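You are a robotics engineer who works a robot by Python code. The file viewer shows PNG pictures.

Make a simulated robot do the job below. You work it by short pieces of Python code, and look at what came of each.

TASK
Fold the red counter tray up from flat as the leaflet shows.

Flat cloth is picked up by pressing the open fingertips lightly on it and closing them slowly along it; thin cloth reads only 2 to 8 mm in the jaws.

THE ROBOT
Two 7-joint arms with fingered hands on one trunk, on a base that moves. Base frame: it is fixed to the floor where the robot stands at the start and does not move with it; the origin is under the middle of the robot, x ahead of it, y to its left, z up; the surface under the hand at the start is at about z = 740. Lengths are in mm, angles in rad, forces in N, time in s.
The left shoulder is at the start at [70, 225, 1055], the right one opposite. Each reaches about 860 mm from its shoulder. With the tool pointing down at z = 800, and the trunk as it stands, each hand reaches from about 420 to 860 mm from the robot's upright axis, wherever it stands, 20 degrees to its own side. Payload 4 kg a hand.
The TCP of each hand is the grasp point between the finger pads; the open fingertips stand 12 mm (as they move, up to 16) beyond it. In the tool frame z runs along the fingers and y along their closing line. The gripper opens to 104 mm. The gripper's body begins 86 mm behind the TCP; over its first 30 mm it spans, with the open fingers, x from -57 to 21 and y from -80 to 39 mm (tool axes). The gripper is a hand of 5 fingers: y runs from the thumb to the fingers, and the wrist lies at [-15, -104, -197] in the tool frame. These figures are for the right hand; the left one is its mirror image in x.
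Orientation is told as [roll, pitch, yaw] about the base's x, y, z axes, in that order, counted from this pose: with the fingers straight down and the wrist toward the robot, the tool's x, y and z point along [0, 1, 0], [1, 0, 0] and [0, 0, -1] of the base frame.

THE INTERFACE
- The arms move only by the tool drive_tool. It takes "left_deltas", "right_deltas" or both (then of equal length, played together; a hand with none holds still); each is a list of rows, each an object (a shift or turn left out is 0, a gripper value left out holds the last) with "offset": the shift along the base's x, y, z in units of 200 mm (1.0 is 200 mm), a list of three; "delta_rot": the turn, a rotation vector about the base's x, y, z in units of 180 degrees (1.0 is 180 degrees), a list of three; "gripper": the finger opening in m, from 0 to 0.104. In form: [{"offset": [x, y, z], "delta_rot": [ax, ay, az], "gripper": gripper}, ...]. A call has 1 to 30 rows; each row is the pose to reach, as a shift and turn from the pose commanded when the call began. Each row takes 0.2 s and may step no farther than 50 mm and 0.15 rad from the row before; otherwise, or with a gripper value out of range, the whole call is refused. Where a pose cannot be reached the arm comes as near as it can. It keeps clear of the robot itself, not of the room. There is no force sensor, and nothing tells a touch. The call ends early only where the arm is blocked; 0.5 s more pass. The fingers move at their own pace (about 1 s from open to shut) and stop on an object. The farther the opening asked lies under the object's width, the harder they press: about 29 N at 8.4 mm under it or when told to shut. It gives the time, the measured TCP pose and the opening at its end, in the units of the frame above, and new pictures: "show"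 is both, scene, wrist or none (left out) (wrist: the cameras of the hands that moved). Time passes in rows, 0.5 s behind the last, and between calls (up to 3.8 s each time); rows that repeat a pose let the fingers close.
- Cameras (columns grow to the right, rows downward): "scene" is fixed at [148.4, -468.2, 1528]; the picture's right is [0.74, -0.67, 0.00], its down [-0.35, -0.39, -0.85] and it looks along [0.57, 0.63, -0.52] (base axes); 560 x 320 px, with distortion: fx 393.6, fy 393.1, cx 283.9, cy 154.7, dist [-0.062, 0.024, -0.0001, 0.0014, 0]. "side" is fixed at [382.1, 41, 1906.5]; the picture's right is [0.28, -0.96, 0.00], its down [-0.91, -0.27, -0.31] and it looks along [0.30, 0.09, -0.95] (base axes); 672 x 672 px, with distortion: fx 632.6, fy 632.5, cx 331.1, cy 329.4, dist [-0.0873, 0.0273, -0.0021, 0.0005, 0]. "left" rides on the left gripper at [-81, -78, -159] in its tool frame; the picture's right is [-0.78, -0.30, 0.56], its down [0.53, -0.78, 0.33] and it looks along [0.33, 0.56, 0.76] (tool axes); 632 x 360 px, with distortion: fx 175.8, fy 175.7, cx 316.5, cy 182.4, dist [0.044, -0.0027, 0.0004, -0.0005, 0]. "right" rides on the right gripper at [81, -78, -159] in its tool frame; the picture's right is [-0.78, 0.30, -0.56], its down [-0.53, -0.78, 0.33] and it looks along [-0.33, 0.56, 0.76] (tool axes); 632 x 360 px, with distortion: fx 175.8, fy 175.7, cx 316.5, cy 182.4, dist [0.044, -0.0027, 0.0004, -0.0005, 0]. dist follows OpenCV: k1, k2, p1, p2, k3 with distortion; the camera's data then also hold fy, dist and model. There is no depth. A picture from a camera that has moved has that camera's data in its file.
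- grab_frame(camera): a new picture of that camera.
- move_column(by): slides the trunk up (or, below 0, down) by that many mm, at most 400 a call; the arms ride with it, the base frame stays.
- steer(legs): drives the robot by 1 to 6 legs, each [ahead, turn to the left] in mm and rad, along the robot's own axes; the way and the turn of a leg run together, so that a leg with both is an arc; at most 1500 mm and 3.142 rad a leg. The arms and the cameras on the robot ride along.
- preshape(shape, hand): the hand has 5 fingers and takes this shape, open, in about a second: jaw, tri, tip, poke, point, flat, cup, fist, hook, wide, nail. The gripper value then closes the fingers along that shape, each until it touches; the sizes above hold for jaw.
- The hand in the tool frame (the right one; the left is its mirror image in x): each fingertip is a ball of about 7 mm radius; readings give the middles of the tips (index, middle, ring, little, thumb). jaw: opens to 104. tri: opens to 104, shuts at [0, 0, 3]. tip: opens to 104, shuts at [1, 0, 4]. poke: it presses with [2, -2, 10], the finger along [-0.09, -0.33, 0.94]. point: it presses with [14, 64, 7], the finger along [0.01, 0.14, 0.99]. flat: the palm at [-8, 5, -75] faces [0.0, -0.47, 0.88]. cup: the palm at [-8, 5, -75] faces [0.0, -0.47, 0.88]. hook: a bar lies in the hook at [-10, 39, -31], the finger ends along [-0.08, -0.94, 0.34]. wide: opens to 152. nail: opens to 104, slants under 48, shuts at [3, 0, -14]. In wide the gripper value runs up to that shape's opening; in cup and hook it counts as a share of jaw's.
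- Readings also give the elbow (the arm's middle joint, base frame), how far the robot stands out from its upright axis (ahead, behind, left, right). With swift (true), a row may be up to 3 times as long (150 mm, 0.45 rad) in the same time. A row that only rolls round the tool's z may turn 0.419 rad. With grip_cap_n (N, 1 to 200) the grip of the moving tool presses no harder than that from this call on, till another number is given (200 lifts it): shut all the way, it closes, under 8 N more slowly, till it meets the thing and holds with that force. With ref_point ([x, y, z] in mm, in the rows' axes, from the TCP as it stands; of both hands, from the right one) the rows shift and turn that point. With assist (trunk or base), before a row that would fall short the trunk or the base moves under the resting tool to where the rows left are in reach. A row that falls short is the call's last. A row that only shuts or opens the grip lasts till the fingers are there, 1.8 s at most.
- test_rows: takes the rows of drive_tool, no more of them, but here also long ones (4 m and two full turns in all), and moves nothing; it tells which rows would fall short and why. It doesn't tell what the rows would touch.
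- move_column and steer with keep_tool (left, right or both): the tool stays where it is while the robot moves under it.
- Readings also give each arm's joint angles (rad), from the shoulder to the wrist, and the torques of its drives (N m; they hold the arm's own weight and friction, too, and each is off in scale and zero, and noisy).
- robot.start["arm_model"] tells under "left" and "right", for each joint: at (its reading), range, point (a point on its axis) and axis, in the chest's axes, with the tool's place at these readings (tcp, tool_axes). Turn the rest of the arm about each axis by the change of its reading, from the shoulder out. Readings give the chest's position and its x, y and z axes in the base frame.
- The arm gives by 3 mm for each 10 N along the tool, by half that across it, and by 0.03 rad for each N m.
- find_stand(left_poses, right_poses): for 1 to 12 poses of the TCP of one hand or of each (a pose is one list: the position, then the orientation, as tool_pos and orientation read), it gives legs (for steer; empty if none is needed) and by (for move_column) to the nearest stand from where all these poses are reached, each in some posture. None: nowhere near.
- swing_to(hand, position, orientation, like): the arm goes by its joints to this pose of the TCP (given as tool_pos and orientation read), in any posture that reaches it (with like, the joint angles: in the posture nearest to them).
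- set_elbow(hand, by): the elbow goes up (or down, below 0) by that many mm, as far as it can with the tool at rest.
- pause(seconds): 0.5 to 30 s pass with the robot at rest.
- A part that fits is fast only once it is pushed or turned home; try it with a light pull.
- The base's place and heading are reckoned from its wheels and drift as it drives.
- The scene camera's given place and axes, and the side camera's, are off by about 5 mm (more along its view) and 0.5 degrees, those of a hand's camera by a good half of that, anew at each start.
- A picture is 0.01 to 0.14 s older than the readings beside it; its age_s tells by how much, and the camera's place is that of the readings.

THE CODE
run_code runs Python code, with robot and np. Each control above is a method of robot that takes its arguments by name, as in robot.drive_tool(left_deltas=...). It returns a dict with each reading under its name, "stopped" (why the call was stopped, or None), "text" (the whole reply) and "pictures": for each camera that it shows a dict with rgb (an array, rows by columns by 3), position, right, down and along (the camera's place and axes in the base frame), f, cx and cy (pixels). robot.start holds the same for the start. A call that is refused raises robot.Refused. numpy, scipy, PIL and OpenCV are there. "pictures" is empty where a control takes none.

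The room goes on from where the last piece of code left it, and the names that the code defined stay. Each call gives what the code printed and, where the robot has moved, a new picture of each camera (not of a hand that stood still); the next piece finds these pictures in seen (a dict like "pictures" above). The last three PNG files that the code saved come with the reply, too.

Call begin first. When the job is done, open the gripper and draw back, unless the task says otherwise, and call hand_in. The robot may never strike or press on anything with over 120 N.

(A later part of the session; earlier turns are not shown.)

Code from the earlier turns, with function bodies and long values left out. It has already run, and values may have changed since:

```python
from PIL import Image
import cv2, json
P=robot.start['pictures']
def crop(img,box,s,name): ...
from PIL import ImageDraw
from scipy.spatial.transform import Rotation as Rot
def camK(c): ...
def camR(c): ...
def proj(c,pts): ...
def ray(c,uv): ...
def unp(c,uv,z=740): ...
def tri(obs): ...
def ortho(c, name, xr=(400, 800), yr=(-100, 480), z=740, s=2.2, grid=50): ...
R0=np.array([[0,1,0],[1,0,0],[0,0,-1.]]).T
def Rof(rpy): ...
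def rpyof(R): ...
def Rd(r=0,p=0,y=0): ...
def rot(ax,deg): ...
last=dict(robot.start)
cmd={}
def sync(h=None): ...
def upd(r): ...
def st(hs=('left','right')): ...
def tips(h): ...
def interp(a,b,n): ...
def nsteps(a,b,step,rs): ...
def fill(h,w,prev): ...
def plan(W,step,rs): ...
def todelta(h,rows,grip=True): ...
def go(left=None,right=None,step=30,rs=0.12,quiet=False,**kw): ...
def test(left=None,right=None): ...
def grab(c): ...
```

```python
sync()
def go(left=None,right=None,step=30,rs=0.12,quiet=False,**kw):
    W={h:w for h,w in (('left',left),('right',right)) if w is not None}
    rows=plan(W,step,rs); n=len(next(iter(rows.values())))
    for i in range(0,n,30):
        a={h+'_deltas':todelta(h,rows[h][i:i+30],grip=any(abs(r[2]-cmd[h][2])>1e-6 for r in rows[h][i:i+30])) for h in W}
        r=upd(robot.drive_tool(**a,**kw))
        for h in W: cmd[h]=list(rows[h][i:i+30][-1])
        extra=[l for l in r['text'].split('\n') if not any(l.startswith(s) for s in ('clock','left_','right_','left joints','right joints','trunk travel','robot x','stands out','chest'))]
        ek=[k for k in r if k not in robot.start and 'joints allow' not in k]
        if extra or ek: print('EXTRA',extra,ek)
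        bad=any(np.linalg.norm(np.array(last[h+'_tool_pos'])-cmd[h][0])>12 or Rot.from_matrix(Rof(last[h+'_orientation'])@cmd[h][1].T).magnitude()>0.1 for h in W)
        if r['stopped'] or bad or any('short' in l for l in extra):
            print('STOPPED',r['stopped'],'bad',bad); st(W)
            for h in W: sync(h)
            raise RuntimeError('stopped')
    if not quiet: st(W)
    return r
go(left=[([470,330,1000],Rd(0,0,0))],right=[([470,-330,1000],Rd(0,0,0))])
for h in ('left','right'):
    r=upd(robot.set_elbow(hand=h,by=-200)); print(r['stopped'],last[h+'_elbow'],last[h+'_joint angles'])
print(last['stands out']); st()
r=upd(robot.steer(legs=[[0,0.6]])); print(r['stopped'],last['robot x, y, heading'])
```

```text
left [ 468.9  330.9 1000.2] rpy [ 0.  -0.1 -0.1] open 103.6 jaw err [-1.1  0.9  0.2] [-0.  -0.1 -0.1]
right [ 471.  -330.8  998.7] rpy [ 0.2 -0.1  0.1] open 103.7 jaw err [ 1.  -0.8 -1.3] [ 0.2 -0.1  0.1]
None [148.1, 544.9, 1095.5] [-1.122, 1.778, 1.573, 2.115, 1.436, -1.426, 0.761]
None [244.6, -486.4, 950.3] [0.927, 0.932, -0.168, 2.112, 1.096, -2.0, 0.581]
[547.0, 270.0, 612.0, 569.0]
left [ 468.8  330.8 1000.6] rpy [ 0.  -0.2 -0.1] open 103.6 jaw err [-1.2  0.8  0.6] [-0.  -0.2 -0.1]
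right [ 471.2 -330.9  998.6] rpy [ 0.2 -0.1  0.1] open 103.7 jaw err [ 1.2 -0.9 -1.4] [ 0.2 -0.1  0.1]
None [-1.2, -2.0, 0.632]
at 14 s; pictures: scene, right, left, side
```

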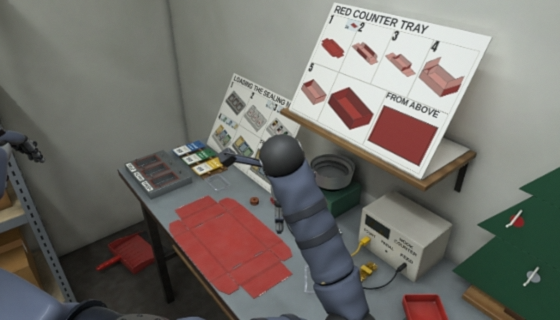

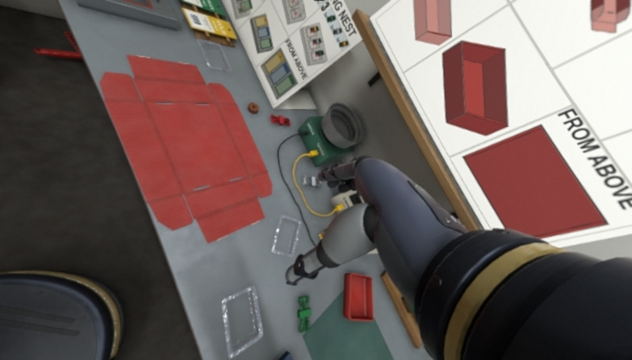

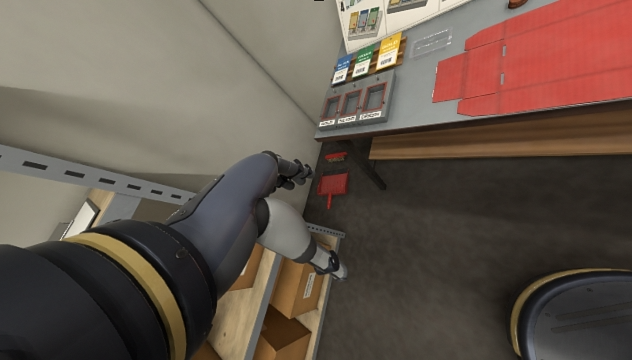

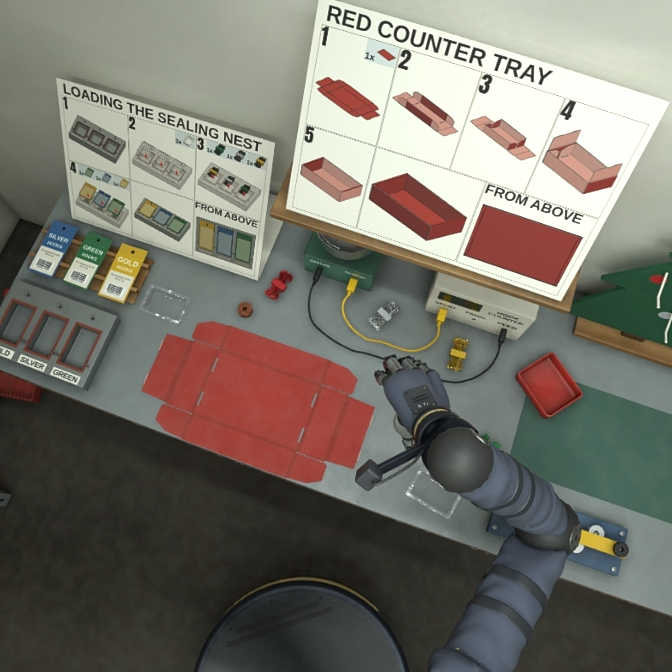

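```python
r=upd(robot.steer(legs=[[0,0.8]])); print(r['stopped'],last['robot x, y, heading'])
if not r['stopped']:
    r=upd(robot.steer(legs=[[245,0]])); print(r['stopped'],last['robot x, y, heading'])
if not r['stopped']:
    r=upd(robot.steer(legs=[[0,-last['robot x, y, heading'][2]*0.9]])); print(r['stopped'],last['robot x, y, heading'])
    r=upd(robot.steer(legs=[[0,-0.057-last['robot x, y, heading'][2]]])); print(r['stopped'],last['robot x, y, heading'])
sync(); st()
```

```text
None [4.9, -0.3, 1.466]
None [26.4, 246.9, 1.466]
None [29.4, 243.9, 0.094]
None [26.2, 243.3, -0.062]
left [514.8 547.4 998.4] rpy [ 0.  -0.1 -3.6] open 103.6 jaw err [0. 0. 0.] [0. 0. 0.]
right [ 477.  -116.2  997.8] rpy [ 0.1 -0.1 -3.4] open 103.7 jaw err [0. 0. 0.] [0. 0. 0.]
at 24 s; pictures: scene, right, left, side
```

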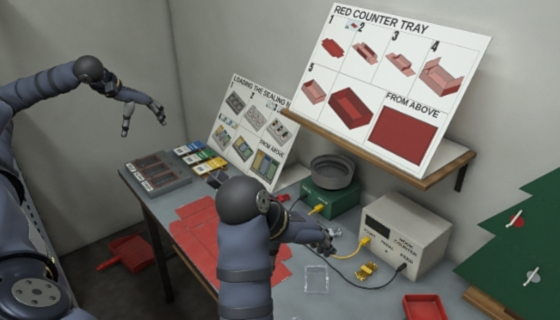

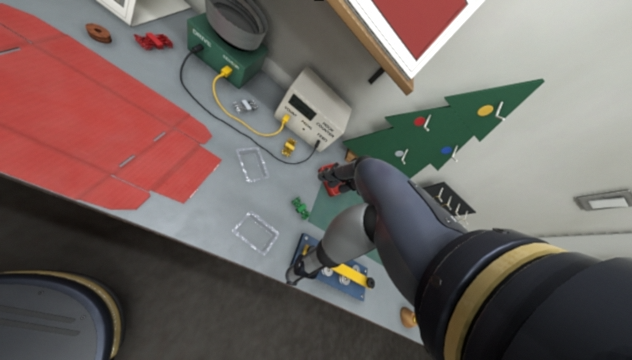

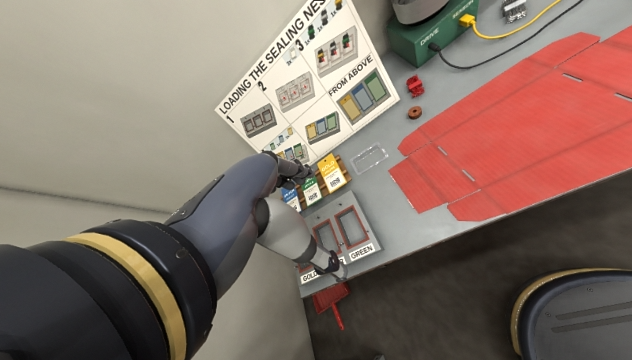

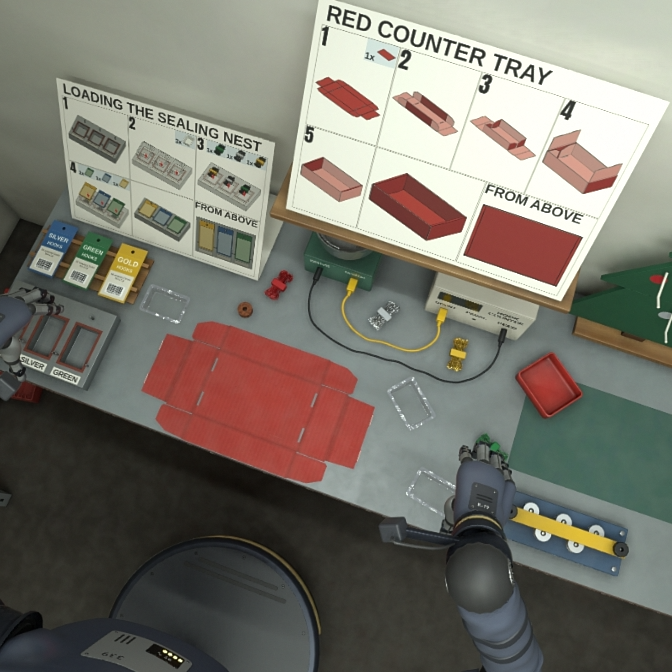

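```python
def swing(h,p,R,like=None):
    kw={} if like is None else {'like':list(like)}
    r=upd(robot.swing_to(hand=h,position=list(map(float,p)),orientation=rpyof(R).tolist(),**kw))
    if r['stopped']: print('STOP',r['stopped'])
    cmd[h][0]=np.array(p,float);cmd[h][1]=R; st([h]); print(last[h+'_joint angles'],last[h+'_elbow'])
def shape(h,s):
    r=upd(robot.preshape(shape=s,hand=h)); cmd[h][2]=152 if s=='wide' else 104
    print(h,s,last[h+'_opening'],last[h+'_fingertips'])
swing('left',[560,400,930],Rd(0,0,-3.3),like=[0.9,0.93,-0.17,2.1,1.1,-1.9,0.58])
go(right=[([550,100,930],Rd(0,0,-3.3))])
ims=[]
for s in ('poke','point','flat','nail'):
    shape('right',s)
    c=grab('left'); ims.append(c)
for g in (60,48,40,30,20,10,0):
    go(right=[(None,None,g)],quiet=True); print(g,last['right_opening'],last['right_fingertips'])
    if g in (40,0): ims.append(grab('left'))
def sheet(ims,name,cols=2):
    ims=[i if isinstance(i,Image.Image) else Image.fromarray(i) for i in ims]
    w=max(i.width for i in ims);h=max(i.height for i in ims)
    S=Image.new('RGB',(w*cols,h*((len(ims)+cols-1)//cols)))
    for k,i in enumerate(ims): S.paste(i,((k%cols)*w,(k//cols)*h))
    S.save(name)
sheet([c['rgb'] for c in ims],'a.png')
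```

```text
left [560.1 399.5 930.9] rpy [ 0.1 -0.1 -3.3] open 103.6 jaw err [ 0.1 -0.5  0.9] [ 0.1 -0.1  0. ]
[1.131, 0.74, -0.766, 2.089, 0.89, -1.831, 0.941] [362.3, 660.8, 961.1]
right [549.8  99.9 930.5] rpy [ 0.1 -0.1 -3.4] open 103.7 jaw err [-0.2 -0.1  0.5] [ 0.1 -0.1 -0.1]
right poke 0.2 [[1.4, 4.9, 4.9], [-8.8, -2.8, -41.6], [-24.5, -6.0, -51.9], [-38.9, -8.5, -55.8], [12.1, 1.2, -37.1]]
right point 0.2 [[15.0, 66.9, -1.8], [-9.1, -7.8, -55.3], [-25.8, -9.8, -59.2], [-38.0, -10.7, -60.5], [18.6, 32.8, -26.8]]
right flat 96.0 [[11.2, 92.4, -20.2], [-11.9, 98.7, -12.4], [-32.4, 87.9, -14.3], [-55.0, 65.5, -25.6], [42.0, 57.1, -46.7]]
right nail 93.5 [[0.7, 58.9, 2.8], [-8.1, -3.5, -45.1], [-24.7, -7.6, -49.9], [-38.0, -8.2, -56.5], [8.6, -50.9, 3.9]]
60 61.7 [[1.0, 29.4, -6.6], [-8.4, -4.2, -48.8], [-24.4, -7.2, -57.3], [-35.9, -7.6, -63.1], [1.3, -31.5, -3.3]]
48 47.8 [[0.7, 31.1, -14.0], [-8.9, -4.0, -47.1], [-25.1, -6.6, -54.9], [-36.4, -8.6, -61.6], [1.4, -31.0, -14.2]]
40 36.7 [[2.3, 24.7, -14.4], [-8.7, -4.3, -48.5], [-25.1, -6.9, -56.0], [-36.4, -8.6, -61.6], [1.8, -25.0, -15.2]]
30 29.2 [[2.4, 21.8, -14.0], [-9.5, -3.7, -47.6], [-25.1, -6.9, -56.0], [-36.4, -8.6, -61.6], [1.6, -22.0, -14.9]]
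20 19.3 [[3.9, 17.4, -13.6], [-9.5, -3.7, -47.6], [-25.2, -6.7, -55.7], [-37.0, -9.0, -61.1], [3.5, -17.5, -14.9]]
10 9.4 [[3.3, 11.3, -13.7], [-9.5, -3.7, -47.6], [-25.2, -6.7, -55.7], [-37.0, -9.0, -61.1], [1.8, -11.3, -15.3]]
0 0.0 [[5.3, 3.7, -12.6], [-9.1, -3.6, -49.2], [-24.9, -6.7, -55.6], [-37.4, -7.2, -63.2], [3.0, -5.9, -15.3]]
at 44 s; pictures: scene, right, left, side, a.png
```

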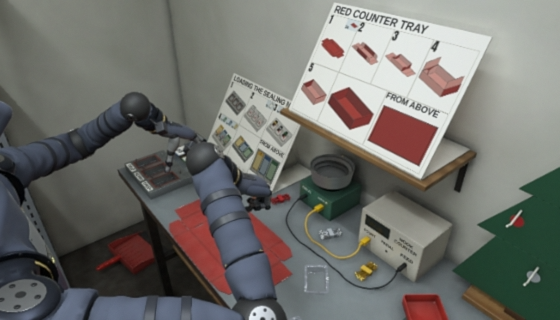

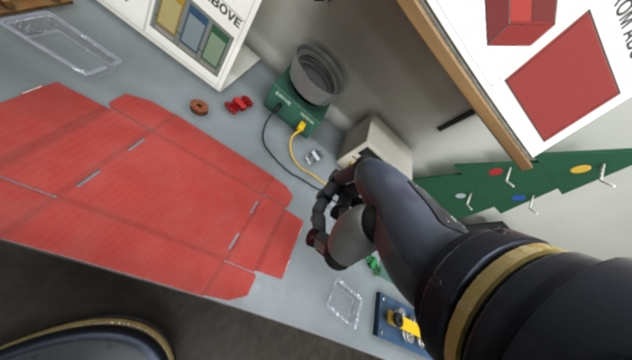

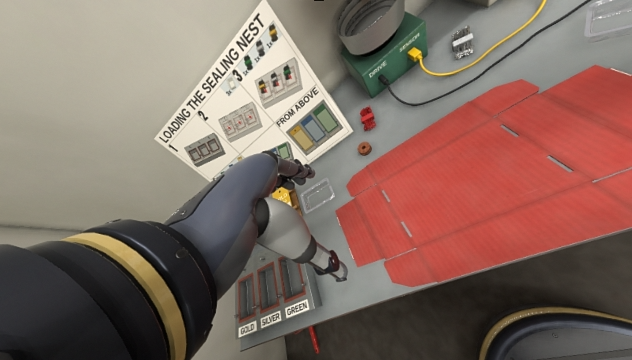

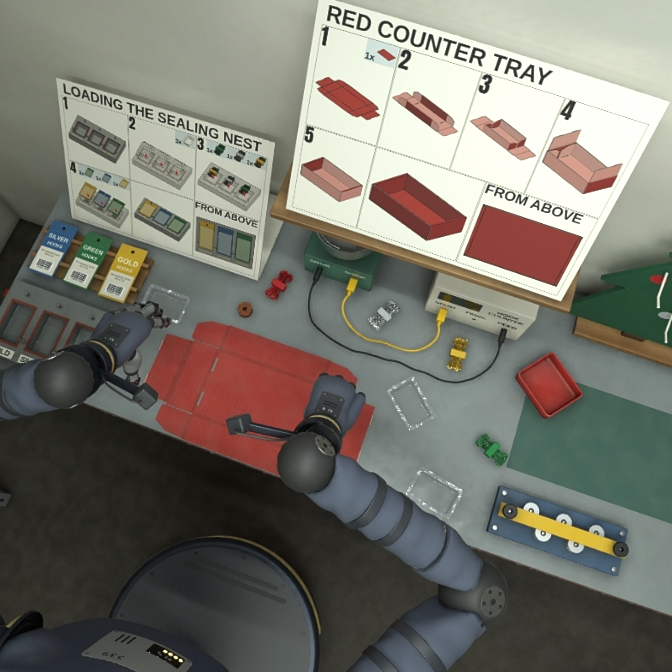

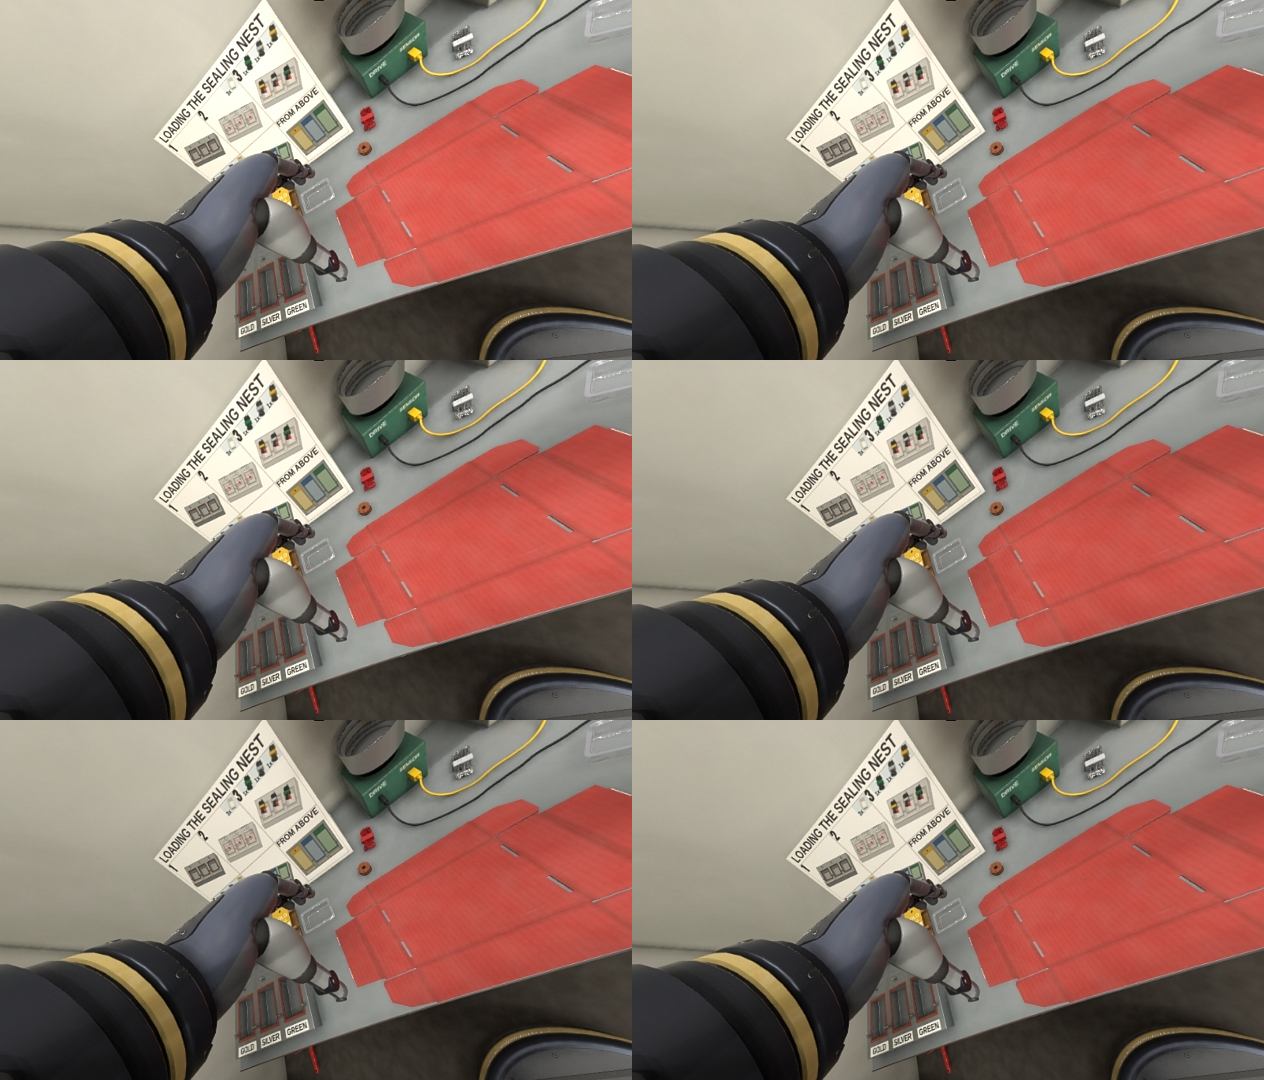

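```python
def vcam(c,pt,half=100,W=640,H=480):
    pt=np.array(pt,float); a=pt-c['position']; D=np.linalg.norm(a); a/=D
    r=np.cross(a,[0,0,1.]); 
    if abs(a[2])>0.9: r=np.cross(a,[1.,0,0])
    r/=np.linalg.norm(r); d=np.cross(a,r)
    return dict(position=c['position'],right=r,down=d,along=a,f=W/2*D/half,fy=W/2*D/half,cx=W/2,cy=H/2,dist=np.zeros(5))
def view(c,pt,half=100,W=640,H=480,name=None):
    v=vcam(c,pt,half,W,H)
    X,Y=np.meshgrid((np.arange(W)-W/2)/v['f'],(np.arange(H)-H/2)/v['f'])
    pts=c['position']+300*(v['along']+X[...,None]*v['right']+Y[...,None]*v['down'])
    u=proj(c,pts).reshape(H,W,2).astype(np.float32)
    v['rgb']=cv2.remap(c['rgb'],u[...,0],u[...,1],cv2.INTER_CUBIC)
    if name: Image.fromarray(v['rgb']).save(name)
    return v
go(right=[([590,220,790],Rd(0,0,30),40)],left=[([560,400,830],Rd(0,0,-50))])
cl=grab('left');cr=grab('right')
sheet([view(cl,cmd['right'][0]+[0,0,40],120)['rgb'],view(cr,cmd['right'][0]+[0,0,20],80)['rgb']],'a.png')
ortho(cl,'b.png',z=738);ortho(cr,'c.png',z=738)
```

```text
left [560.6 399.5 829.9] rpy [ -0.1   0.1 -50. ] open 103.6 jaw err [ 0.6 -0.5 -0.1] [ 0.   0.2 -0. ]
right [588.4 218.9 790.2] rpy [-0.1  0.2 30.1] open 40.3 nail err [-1.6 -1.1  0.2] [-0.2  0.1  0.1]
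at 46 s; pictures: scene, right, left, side, a.png, b.png, c.png
```

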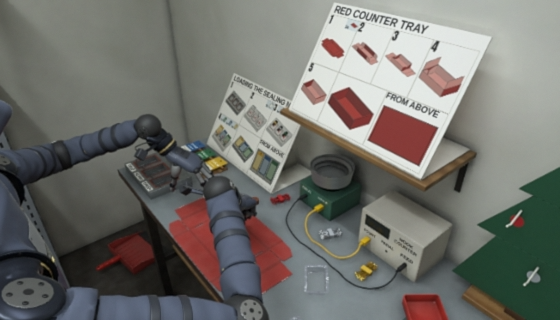

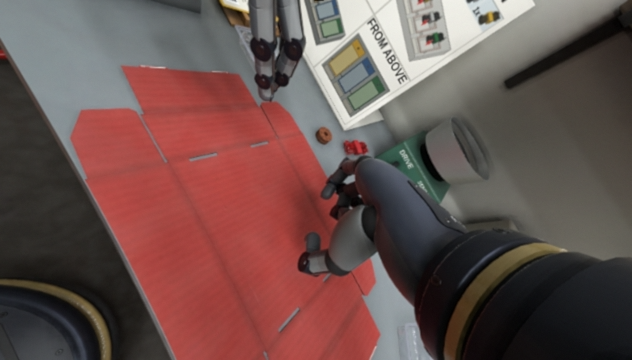

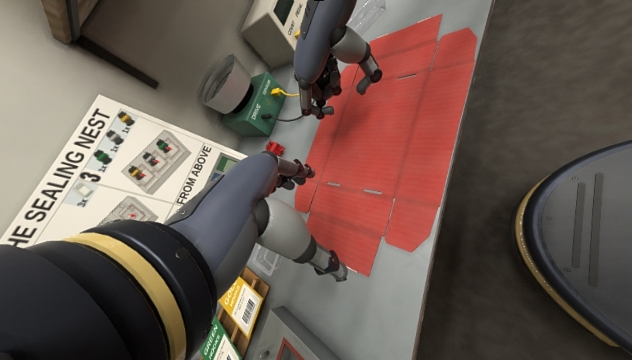

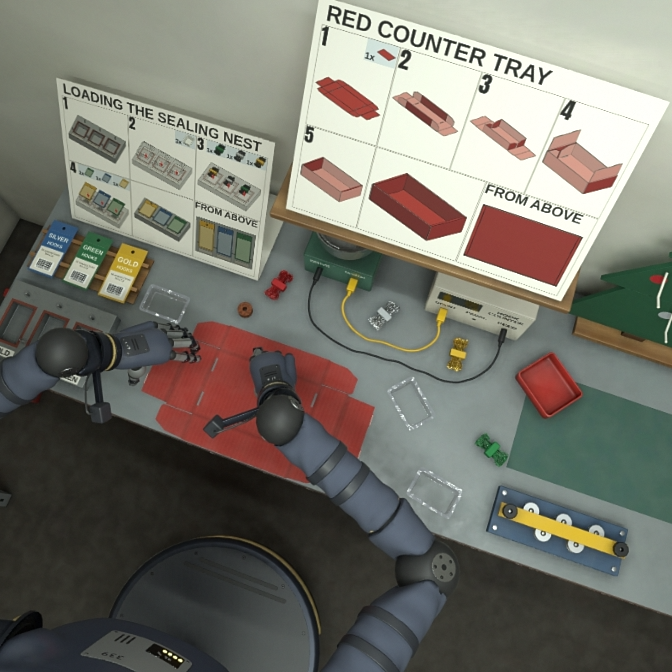

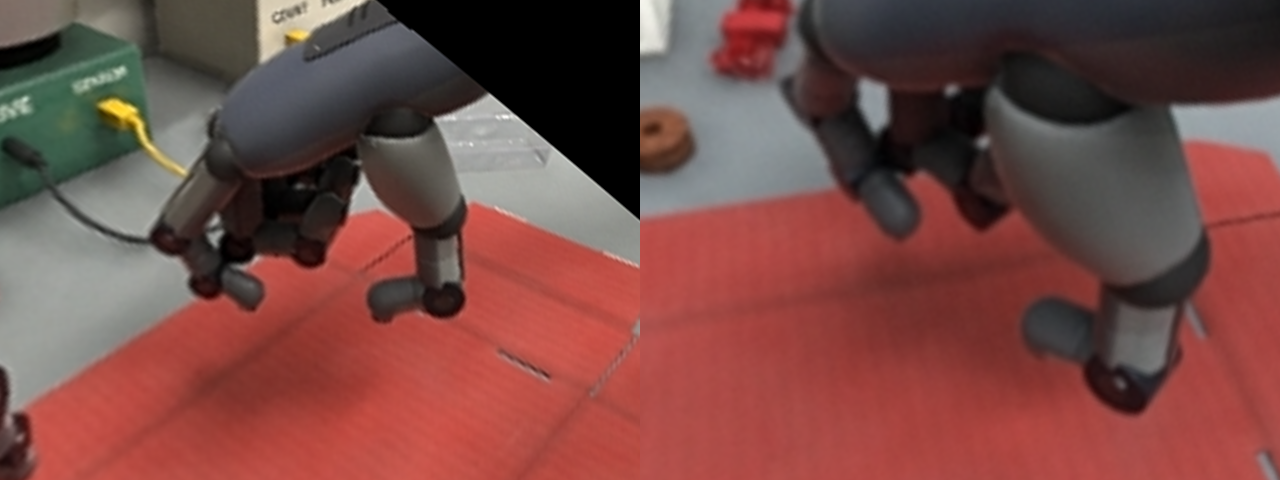

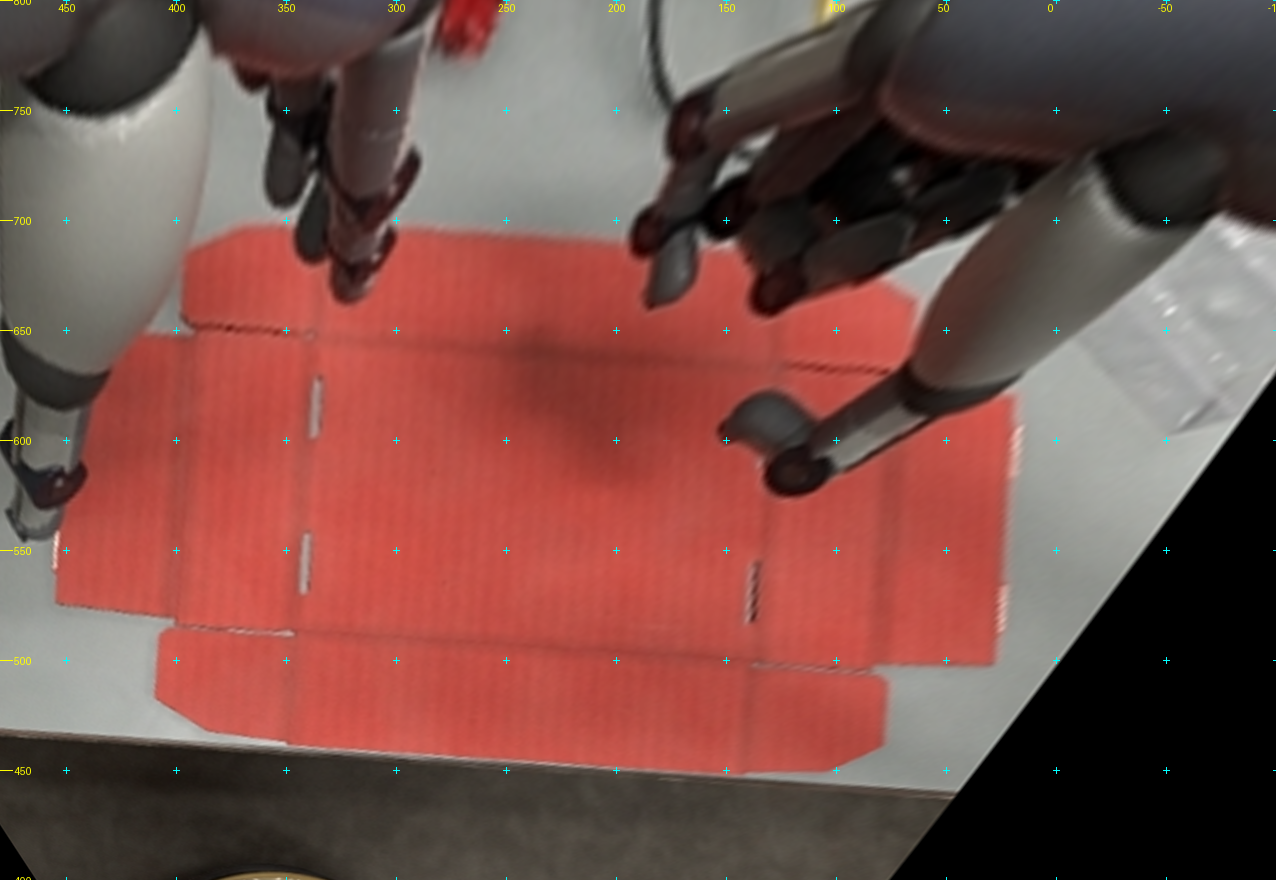

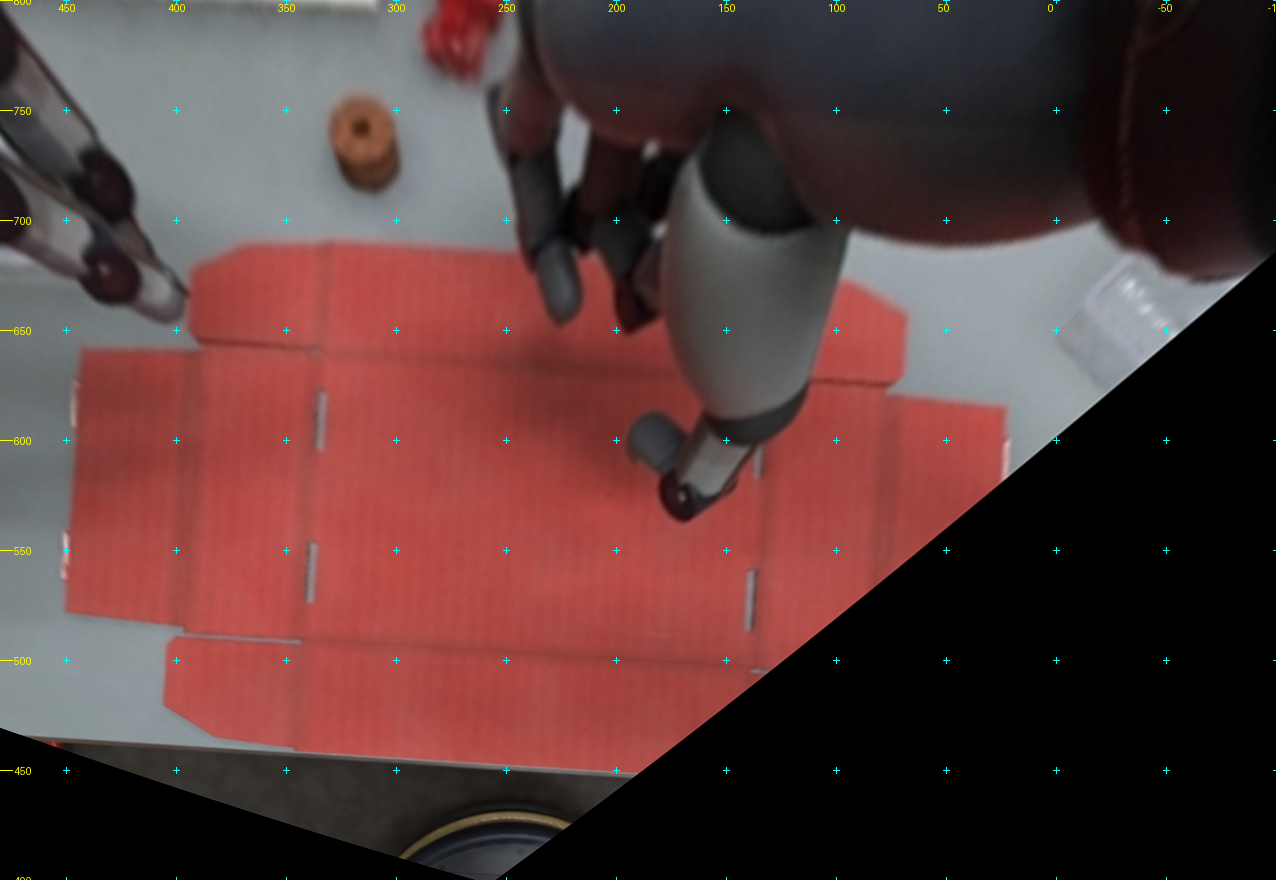

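```python
def grabh(h):
    c=grab(h); c['tp']=np.array(last[h+'_tool_pos'],float); c['tR']=Rof(last[h+'_orientation']); c['h']=h; return c
cal=[]
go(right=[([560,60,900],Rd(0,0,10))],left=[([560,420,900],Rd(0,0,-20))],quiet=True)
shape('left','poke');shape('right','poke')
for (pl,yl),(pr,yr) in [(([560,420,900],-20),([560,60,900],15)),(([600,430,800],-5),([590,50,800],0)),(([640,400,830],-60),([630,80,830],55)),(([540,380,790],-45),([530,100,790],40)),(([660,420,860],-85),([650,60,860],80))]:
    go(left=[(pl,Rd(0,0,yl))],right=[(pr,Rd(0,0,yr))],quiet=True)
    cal+= [grabh('left'),grabh('right')]
st()
sheet([c['rgb'] for c in cal],'a.png')
```

```text
left poke 0.0 [[-2.0, 3.6, 4.2], [9.2, -3.5, -41.8], [24.7, -7.3, -51.9], [37.6, -8.9, -55.6], [-11.5, 0.9, -36.7]]
right poke 0.1 [[0.6, 10.6, 6.3], [-9.2, -2.9, -43.9], [-24.4, -7.7, -49.2], [-38.3, -8.1, -55.4], [36.3, 40.2, -30.6]]
left [659.4 421.4 858.8] rpy [ -0.2  -0.2 -85.3] open 0.0 poke err [-0.6  1.4 -1.2] [-0.2  0.2 -0.3]
right [648.4  61.9 858.8] rpy [ 0.3 -0.1 80.2] open 0.1 poke err [-1.6  1.9 -1.2] [0.2 0.3 0.2]
at 59 s; pictures: scene, right, left, side, a.png
```

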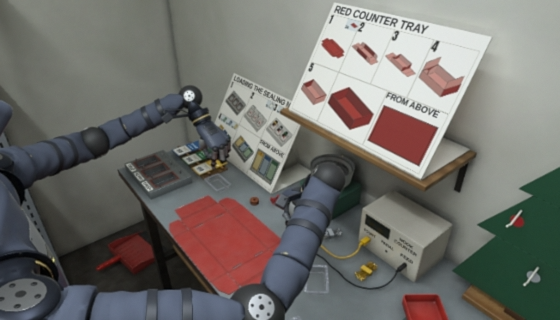

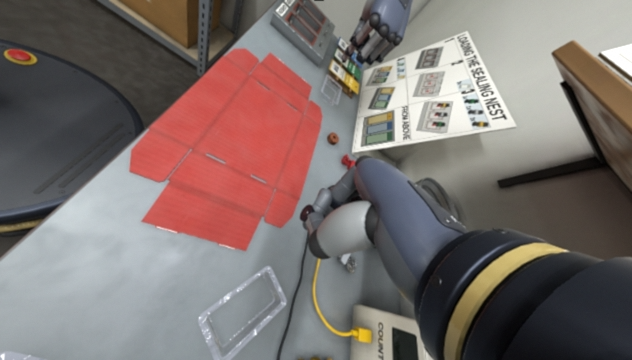

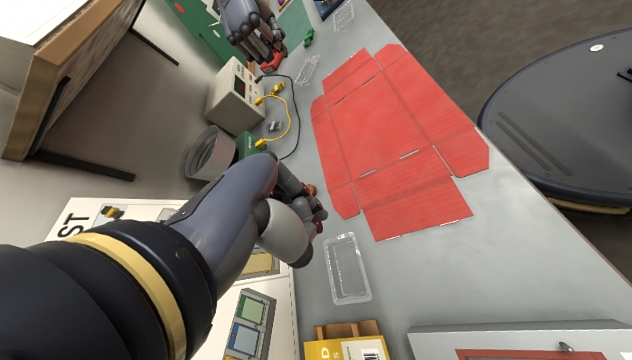

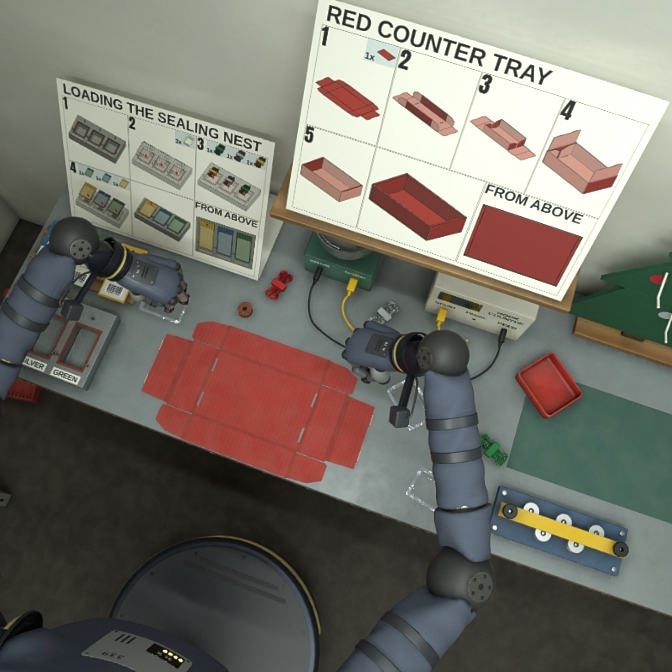

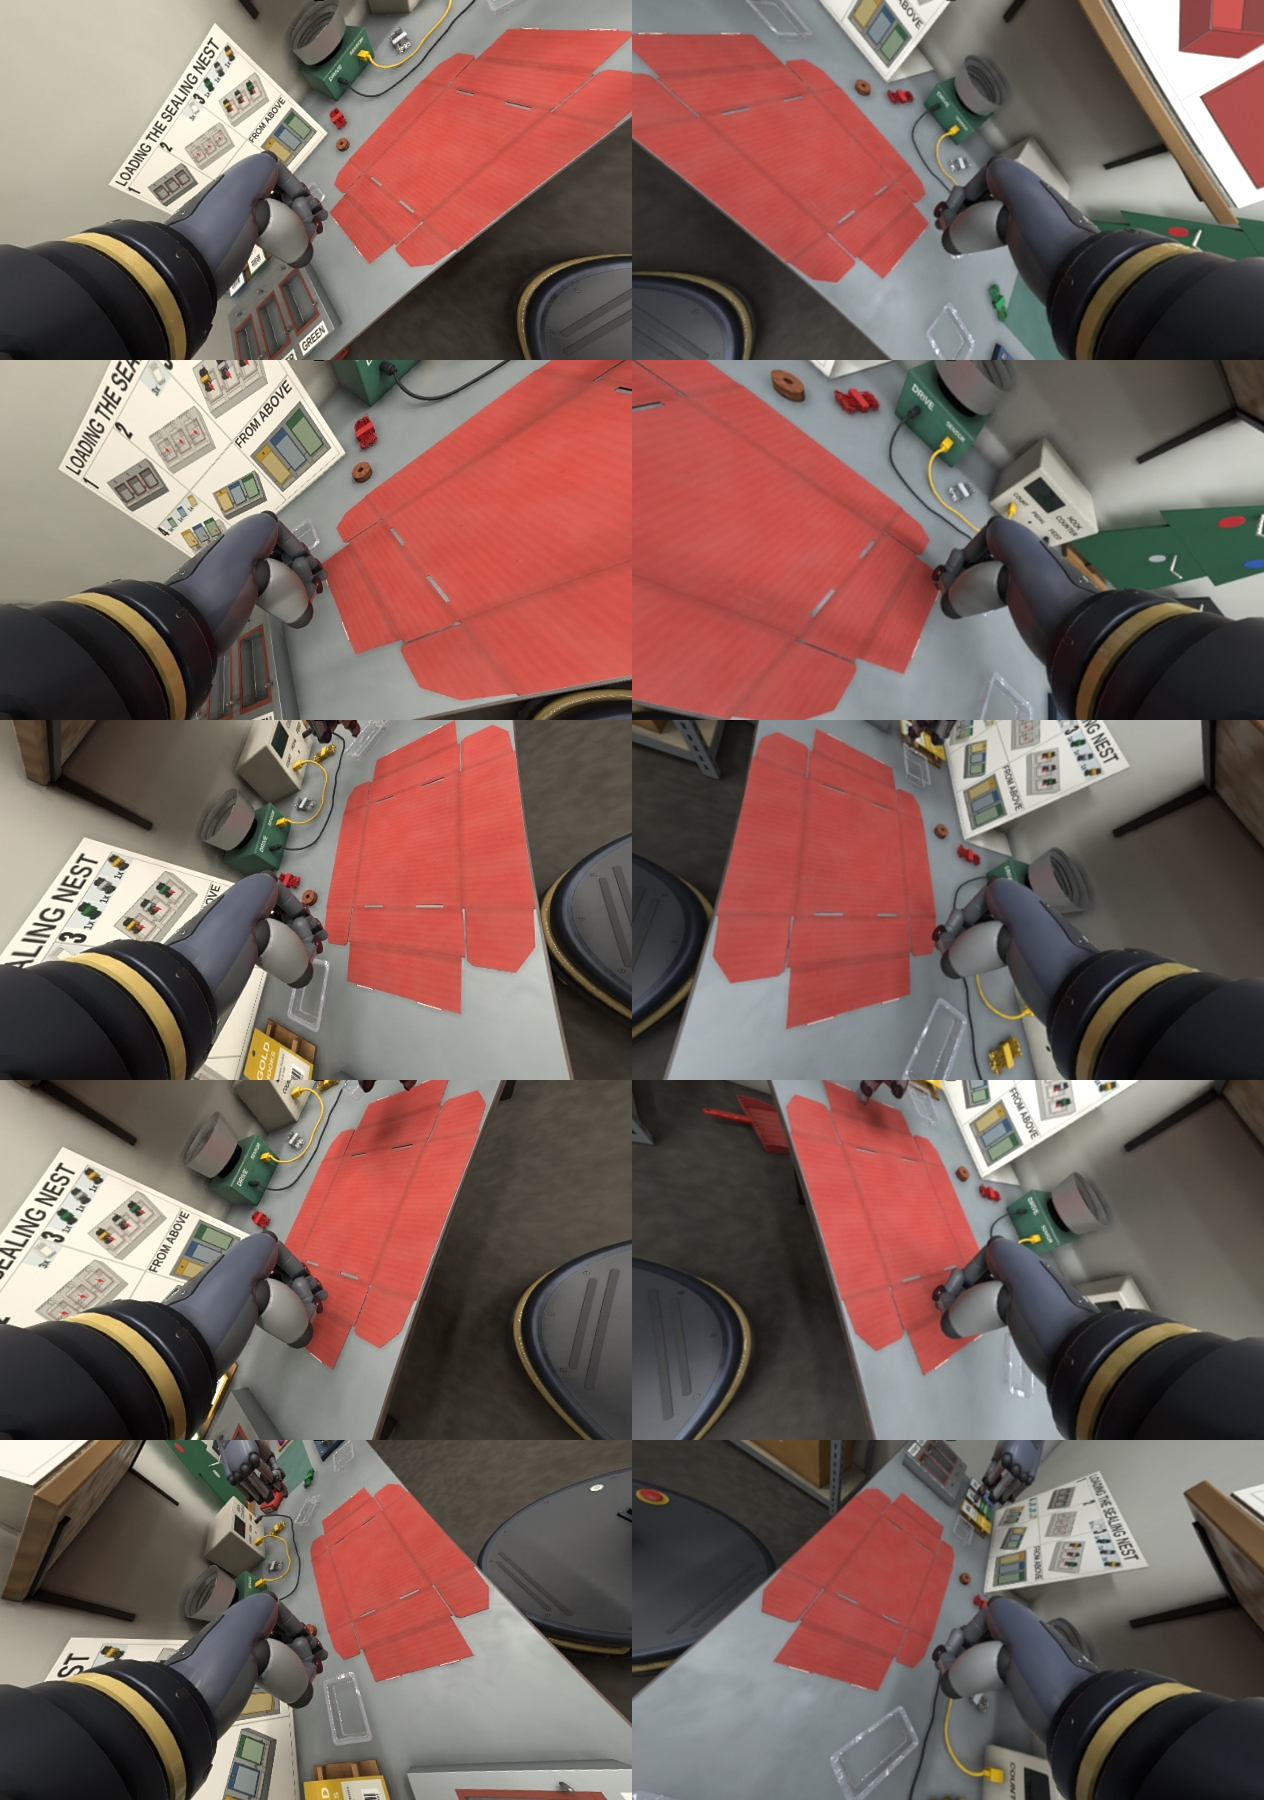

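```python
from scipy.optimize import least_squares
from scipy.ndimage import map_coordinates
def redness(rgb):
    f=rgb.astype(np.float32); return f[...,0]-0.5*(f[...,1]+f[...,2])
def adj(c,d):
    # d: 3 shift (cam axes, mm), 3 rot (cam axes, rad)
    c2=dict(c); R=camR(c); c2['position']=c['position']+R.T@d[:3]
    R2=Rot.from_rotvec(d[3:]).as_matrix()@R; c2['right'],c2['down'],c2['along']=R2; return c2
def outline(g):
    Wv,ev0,ev1,eu1,ev2,eu2,pv1,pv2,pu=g
    E=[((Wv,0),(Wv,98)),((ev0,106),(ev1,eu1)),((ev1,eu1),(ev2,eu2)),((ev2,eu2),(75,eu2)),((pv1,168),(pv2,pu)),((pv2,pu),(0,pu))]
    pts=[];nr=[]
    for sx in (1,-1):
        for sy in (1,-1):
            for k,(a,b) in enumerate(E):
                a=np.array(a,float);b=np.array(b,float);n=[10,4,4,4,5,7][k]
                t=(b-a)/np.linalg.norm(b-a); nn=np.array([t[1],-t[0]])
                for s in np.linspace(0.2,0.8,n): pts.append((a+(b-a)*s)*[sx,sy]); nr.append(nn*[sx,sy])
    return np.array(pts),np.array(nr)
def toW(pose,p):
    c,s=np.cos(pose[2]),np.sin(pose[2]); p=np.asarray(p,float).reshape(-1,np.shape(p)[-1])
    return np.stack([pose[0]+c*p[:,0]-s*p[:,1],pose[1]+s*p[:,0]+c*p[:,1],pose[3]+(p[:,2] if p.shape[1]>2 else 0*p[:,0])],1)
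def findedges(c,pose,g,rng):
    p,n=outline(g); Rm=redness(c['rgb']); ts=np.arange(-rng-3,rng+3.01,0.25); out=[]
    H,W=Rm.shape
    for i in range(len(p)):
        u=proj(c,toW(pose,p[i]+ts[:,None]*n[i]))
        if u.min()<2 or u[:,0].max()>W-3 or u[:,1].max()>H-3: continue
        v=map_coordinates(Rm,[u[:,1],u[:,0]],order=1)
        a,b=v[:4].mean(),v[-4:].mean()
        if a<70 or b>20: continue
        k=np.where(v<(a+b)/2)[0][0]
        if k==0: continue
        f=(v[k-1]-(a+b)/2)/(v[k-1]-v[k]); out.append((i,u[k-1]+f*(u[k]-u[k-1])))
    return out
def rays(c,uv):
    n=cv2.undistortPointsIter(np.array(uv,float).reshape(-1,1,2),camK(c),np.array(c['dist']),None,None,(3,100,1e-9))[:,0]
    return np.c_[n,np.ones(len(n))]
views=[(c,0 if c['h']=='left' else 1) for c in cal]+[(seen['side'],2),(seen['scene'],3)]
x0=np.r_[572,236,-0.06,738, 117.7,116,115,141,102,166,64,61,212.5, np.zeros(24)]
x=x0.copy(); x[13+12:13+15]=camR(seen['side'])@np.array([-4,-7,0.])
for it,rng in enumerate((9,6,4,3)):
    data=[]
    for c,k in views:
        e=findedges(adj(c,x[13+6*k:19+6*k]),x[:4],x[4:13],rng)
        if e: data.append((c,k,np.array([a for a,b in e]),rays(c,[b for a,b in e])))
    def res(x,split=False):
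        p,n=outline(x[4:13]); out=[]
        for c,k,idx,rr in data:
            c2=adj(c,x[13+6*k:19+6*k]); d=rr@camR(c2); t=(x[3]-c2['position'][2])/d[:,2]
            w=c2['position']+t[:,None]*d; pw=toW(x[:4],p[idx]); nw=toW([0,0,x[2],0],n[idx])
            out.append(((w-pw)*nw).sum(1))
        if split: return out
        pr=x[13:].reshape(4,6)/np.array([[3]*3+[.005]*3]*2+[[10]*3+[.012]*3]*2)
        return np.r_[np.concatenate(out)/0.8,pr.ravel()*2]
    x=least_squares(res,x,loss='soft_l1',x_scale='jac').x
    print(it,x[:4].round(3),x[4:13].round(1),[(len(o),round(float(o.std()),1)) for o in res(x,True)])
np.set_printoptions(suppress=True,precision=4)
print(x[13:].reshape(4,6))
CAL={k:x[13+6*i:19+6*i].copy() for i,k in enumerate(('left','right','side','scene'))}; pose=x[:4].copy(); G=x[4:13].copy()
def cam(n): return adj(grab(n),CAL[n])
def orthoB(c,pose,vr=(-140,140),ur=(-230,230),z=0,s=2.8,grid=20):
    W=int((ur[1]-ur[0])*s);H=int((vr[1]-vr[0])*s)
    U,V=np.meshgrid(ur[1]-np.arange(W)/s,vr[1]-np.arange(H)/s)
    u=proj(c,toW(pose,np.stack([V,U,np.full_like(U,z)],-1).reshape(-1,3))).reshape(H,W,2).astype(np.float32)
    im=Image.fromarray(cv2.remap(c['rgb'],u[...,0],u[...,1],cv2.INTER_CUBIC));d=ImageDraw.Draw(im)
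    for v in range(int(np.ceil(vr[0]/grid)*grid),vr[1]+1,grid):
        d.text((2,(vr[1]-v)*s-5),str(v),fill='yellow')
        for uu in range(int(np.ceil(ur[0]/grid)*grid),ur[1]+1,grid):
            a,b=(ur[1]-uu)*s,(vr[1]-v)*s; d.line([(a-2,b),(a+2,b)],fill='cyan');d.line([(a,b-2),(a,b+2)],fill='cyan')
    for uu in range(int(np.ceil(ur[0]/grid)*grid),ur[1]+1,grid): d.text(((ur[1]-uu)*s-8,2),str(uu),fill='yellow')
    return im
orthoB(adj(cal[4],CAL['left']),pose,vr=(-130,130),ur=(60,230),s=5,grid=10).save('a.png')
orthoB(adj(cal[5],CAL['right']),pose,vr=(-130,130),ur=(-230,-60),s=5,grid=10).save('b.png')
```

```text
0 [ 5.66118e+02  2.38787e+02 -6.80000e-02  7.35718e+02] [118.9 117.3 114.6 141.4 101.4 166.2  63.9  61.2 214.9] [(119, 0.4), (116, 0.6), (68, 1.0), (55, 0.8), (127, 0.7), (132, 1.0), (97, 0.7), (97, 0.6), (131, 0.5), (136, 0.5), (136, 0.3), (3, 0.6)]
1 [ 5.65983e+02  2.38786e+02 -6.70000e-02  7.33984e+02] [119.  117.3 114.8 141.  101.5 166.3  63.9  61.3 215.2] [(122, 0.4), (118, 0.5), (71, 1.1), (58, 0.4), (125, 0.7), (135, 1.0), (100, 0.7), (99, 0.5), (136, 0.5), (136, 0.6), (136, 0.3), (10, 1.2)]
2 [ 5.66022e+02  2.38787e+02 -6.70000e-02  7.34726e+02] [119.  117.3 114.8 141.1 101.5 166.3  64.   61.3 215.2] [(123, 0.4), (119, 0.4), (67, 0.8), (58, 0.5), (128, 0.7), (133, 0.8), (101, 0.6), (103, 0.4), (128, 0.5), (136, 0.5), (136, 0.3), (37, 0.3)]
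3 [ 5.66093e+02  2.38812e+02 -6.70000e-02  7.34927e+02] [119.  117.3 114.8 141.2 101.5 166.3  64.   61.3 215.2] [(123, 0.4), (119, 0.4), (66, 0.5), (58, 0.5), (129, 0.6), (131, 0.8), (101, 0.6), (106, 0.4), (117, 0.5), (135, 0.5), (136, 0.2), (74, 0.1)]
[[  5.5922   2.6597  -2.6343   0.0006  -0.0017   0.0007]
 [ -2.6915  -1.7317  -5.5358   0.0059  -0.002   -0.0011]
 [ -5.4946  10.0841  -8.4959   0.0015  -0.0077  -0.0059]
 [-12.8607  10.146  -23.4766   0.0052  -0.0088  -0.0064]]
at 59 s; pictures: a.png, b.png
```

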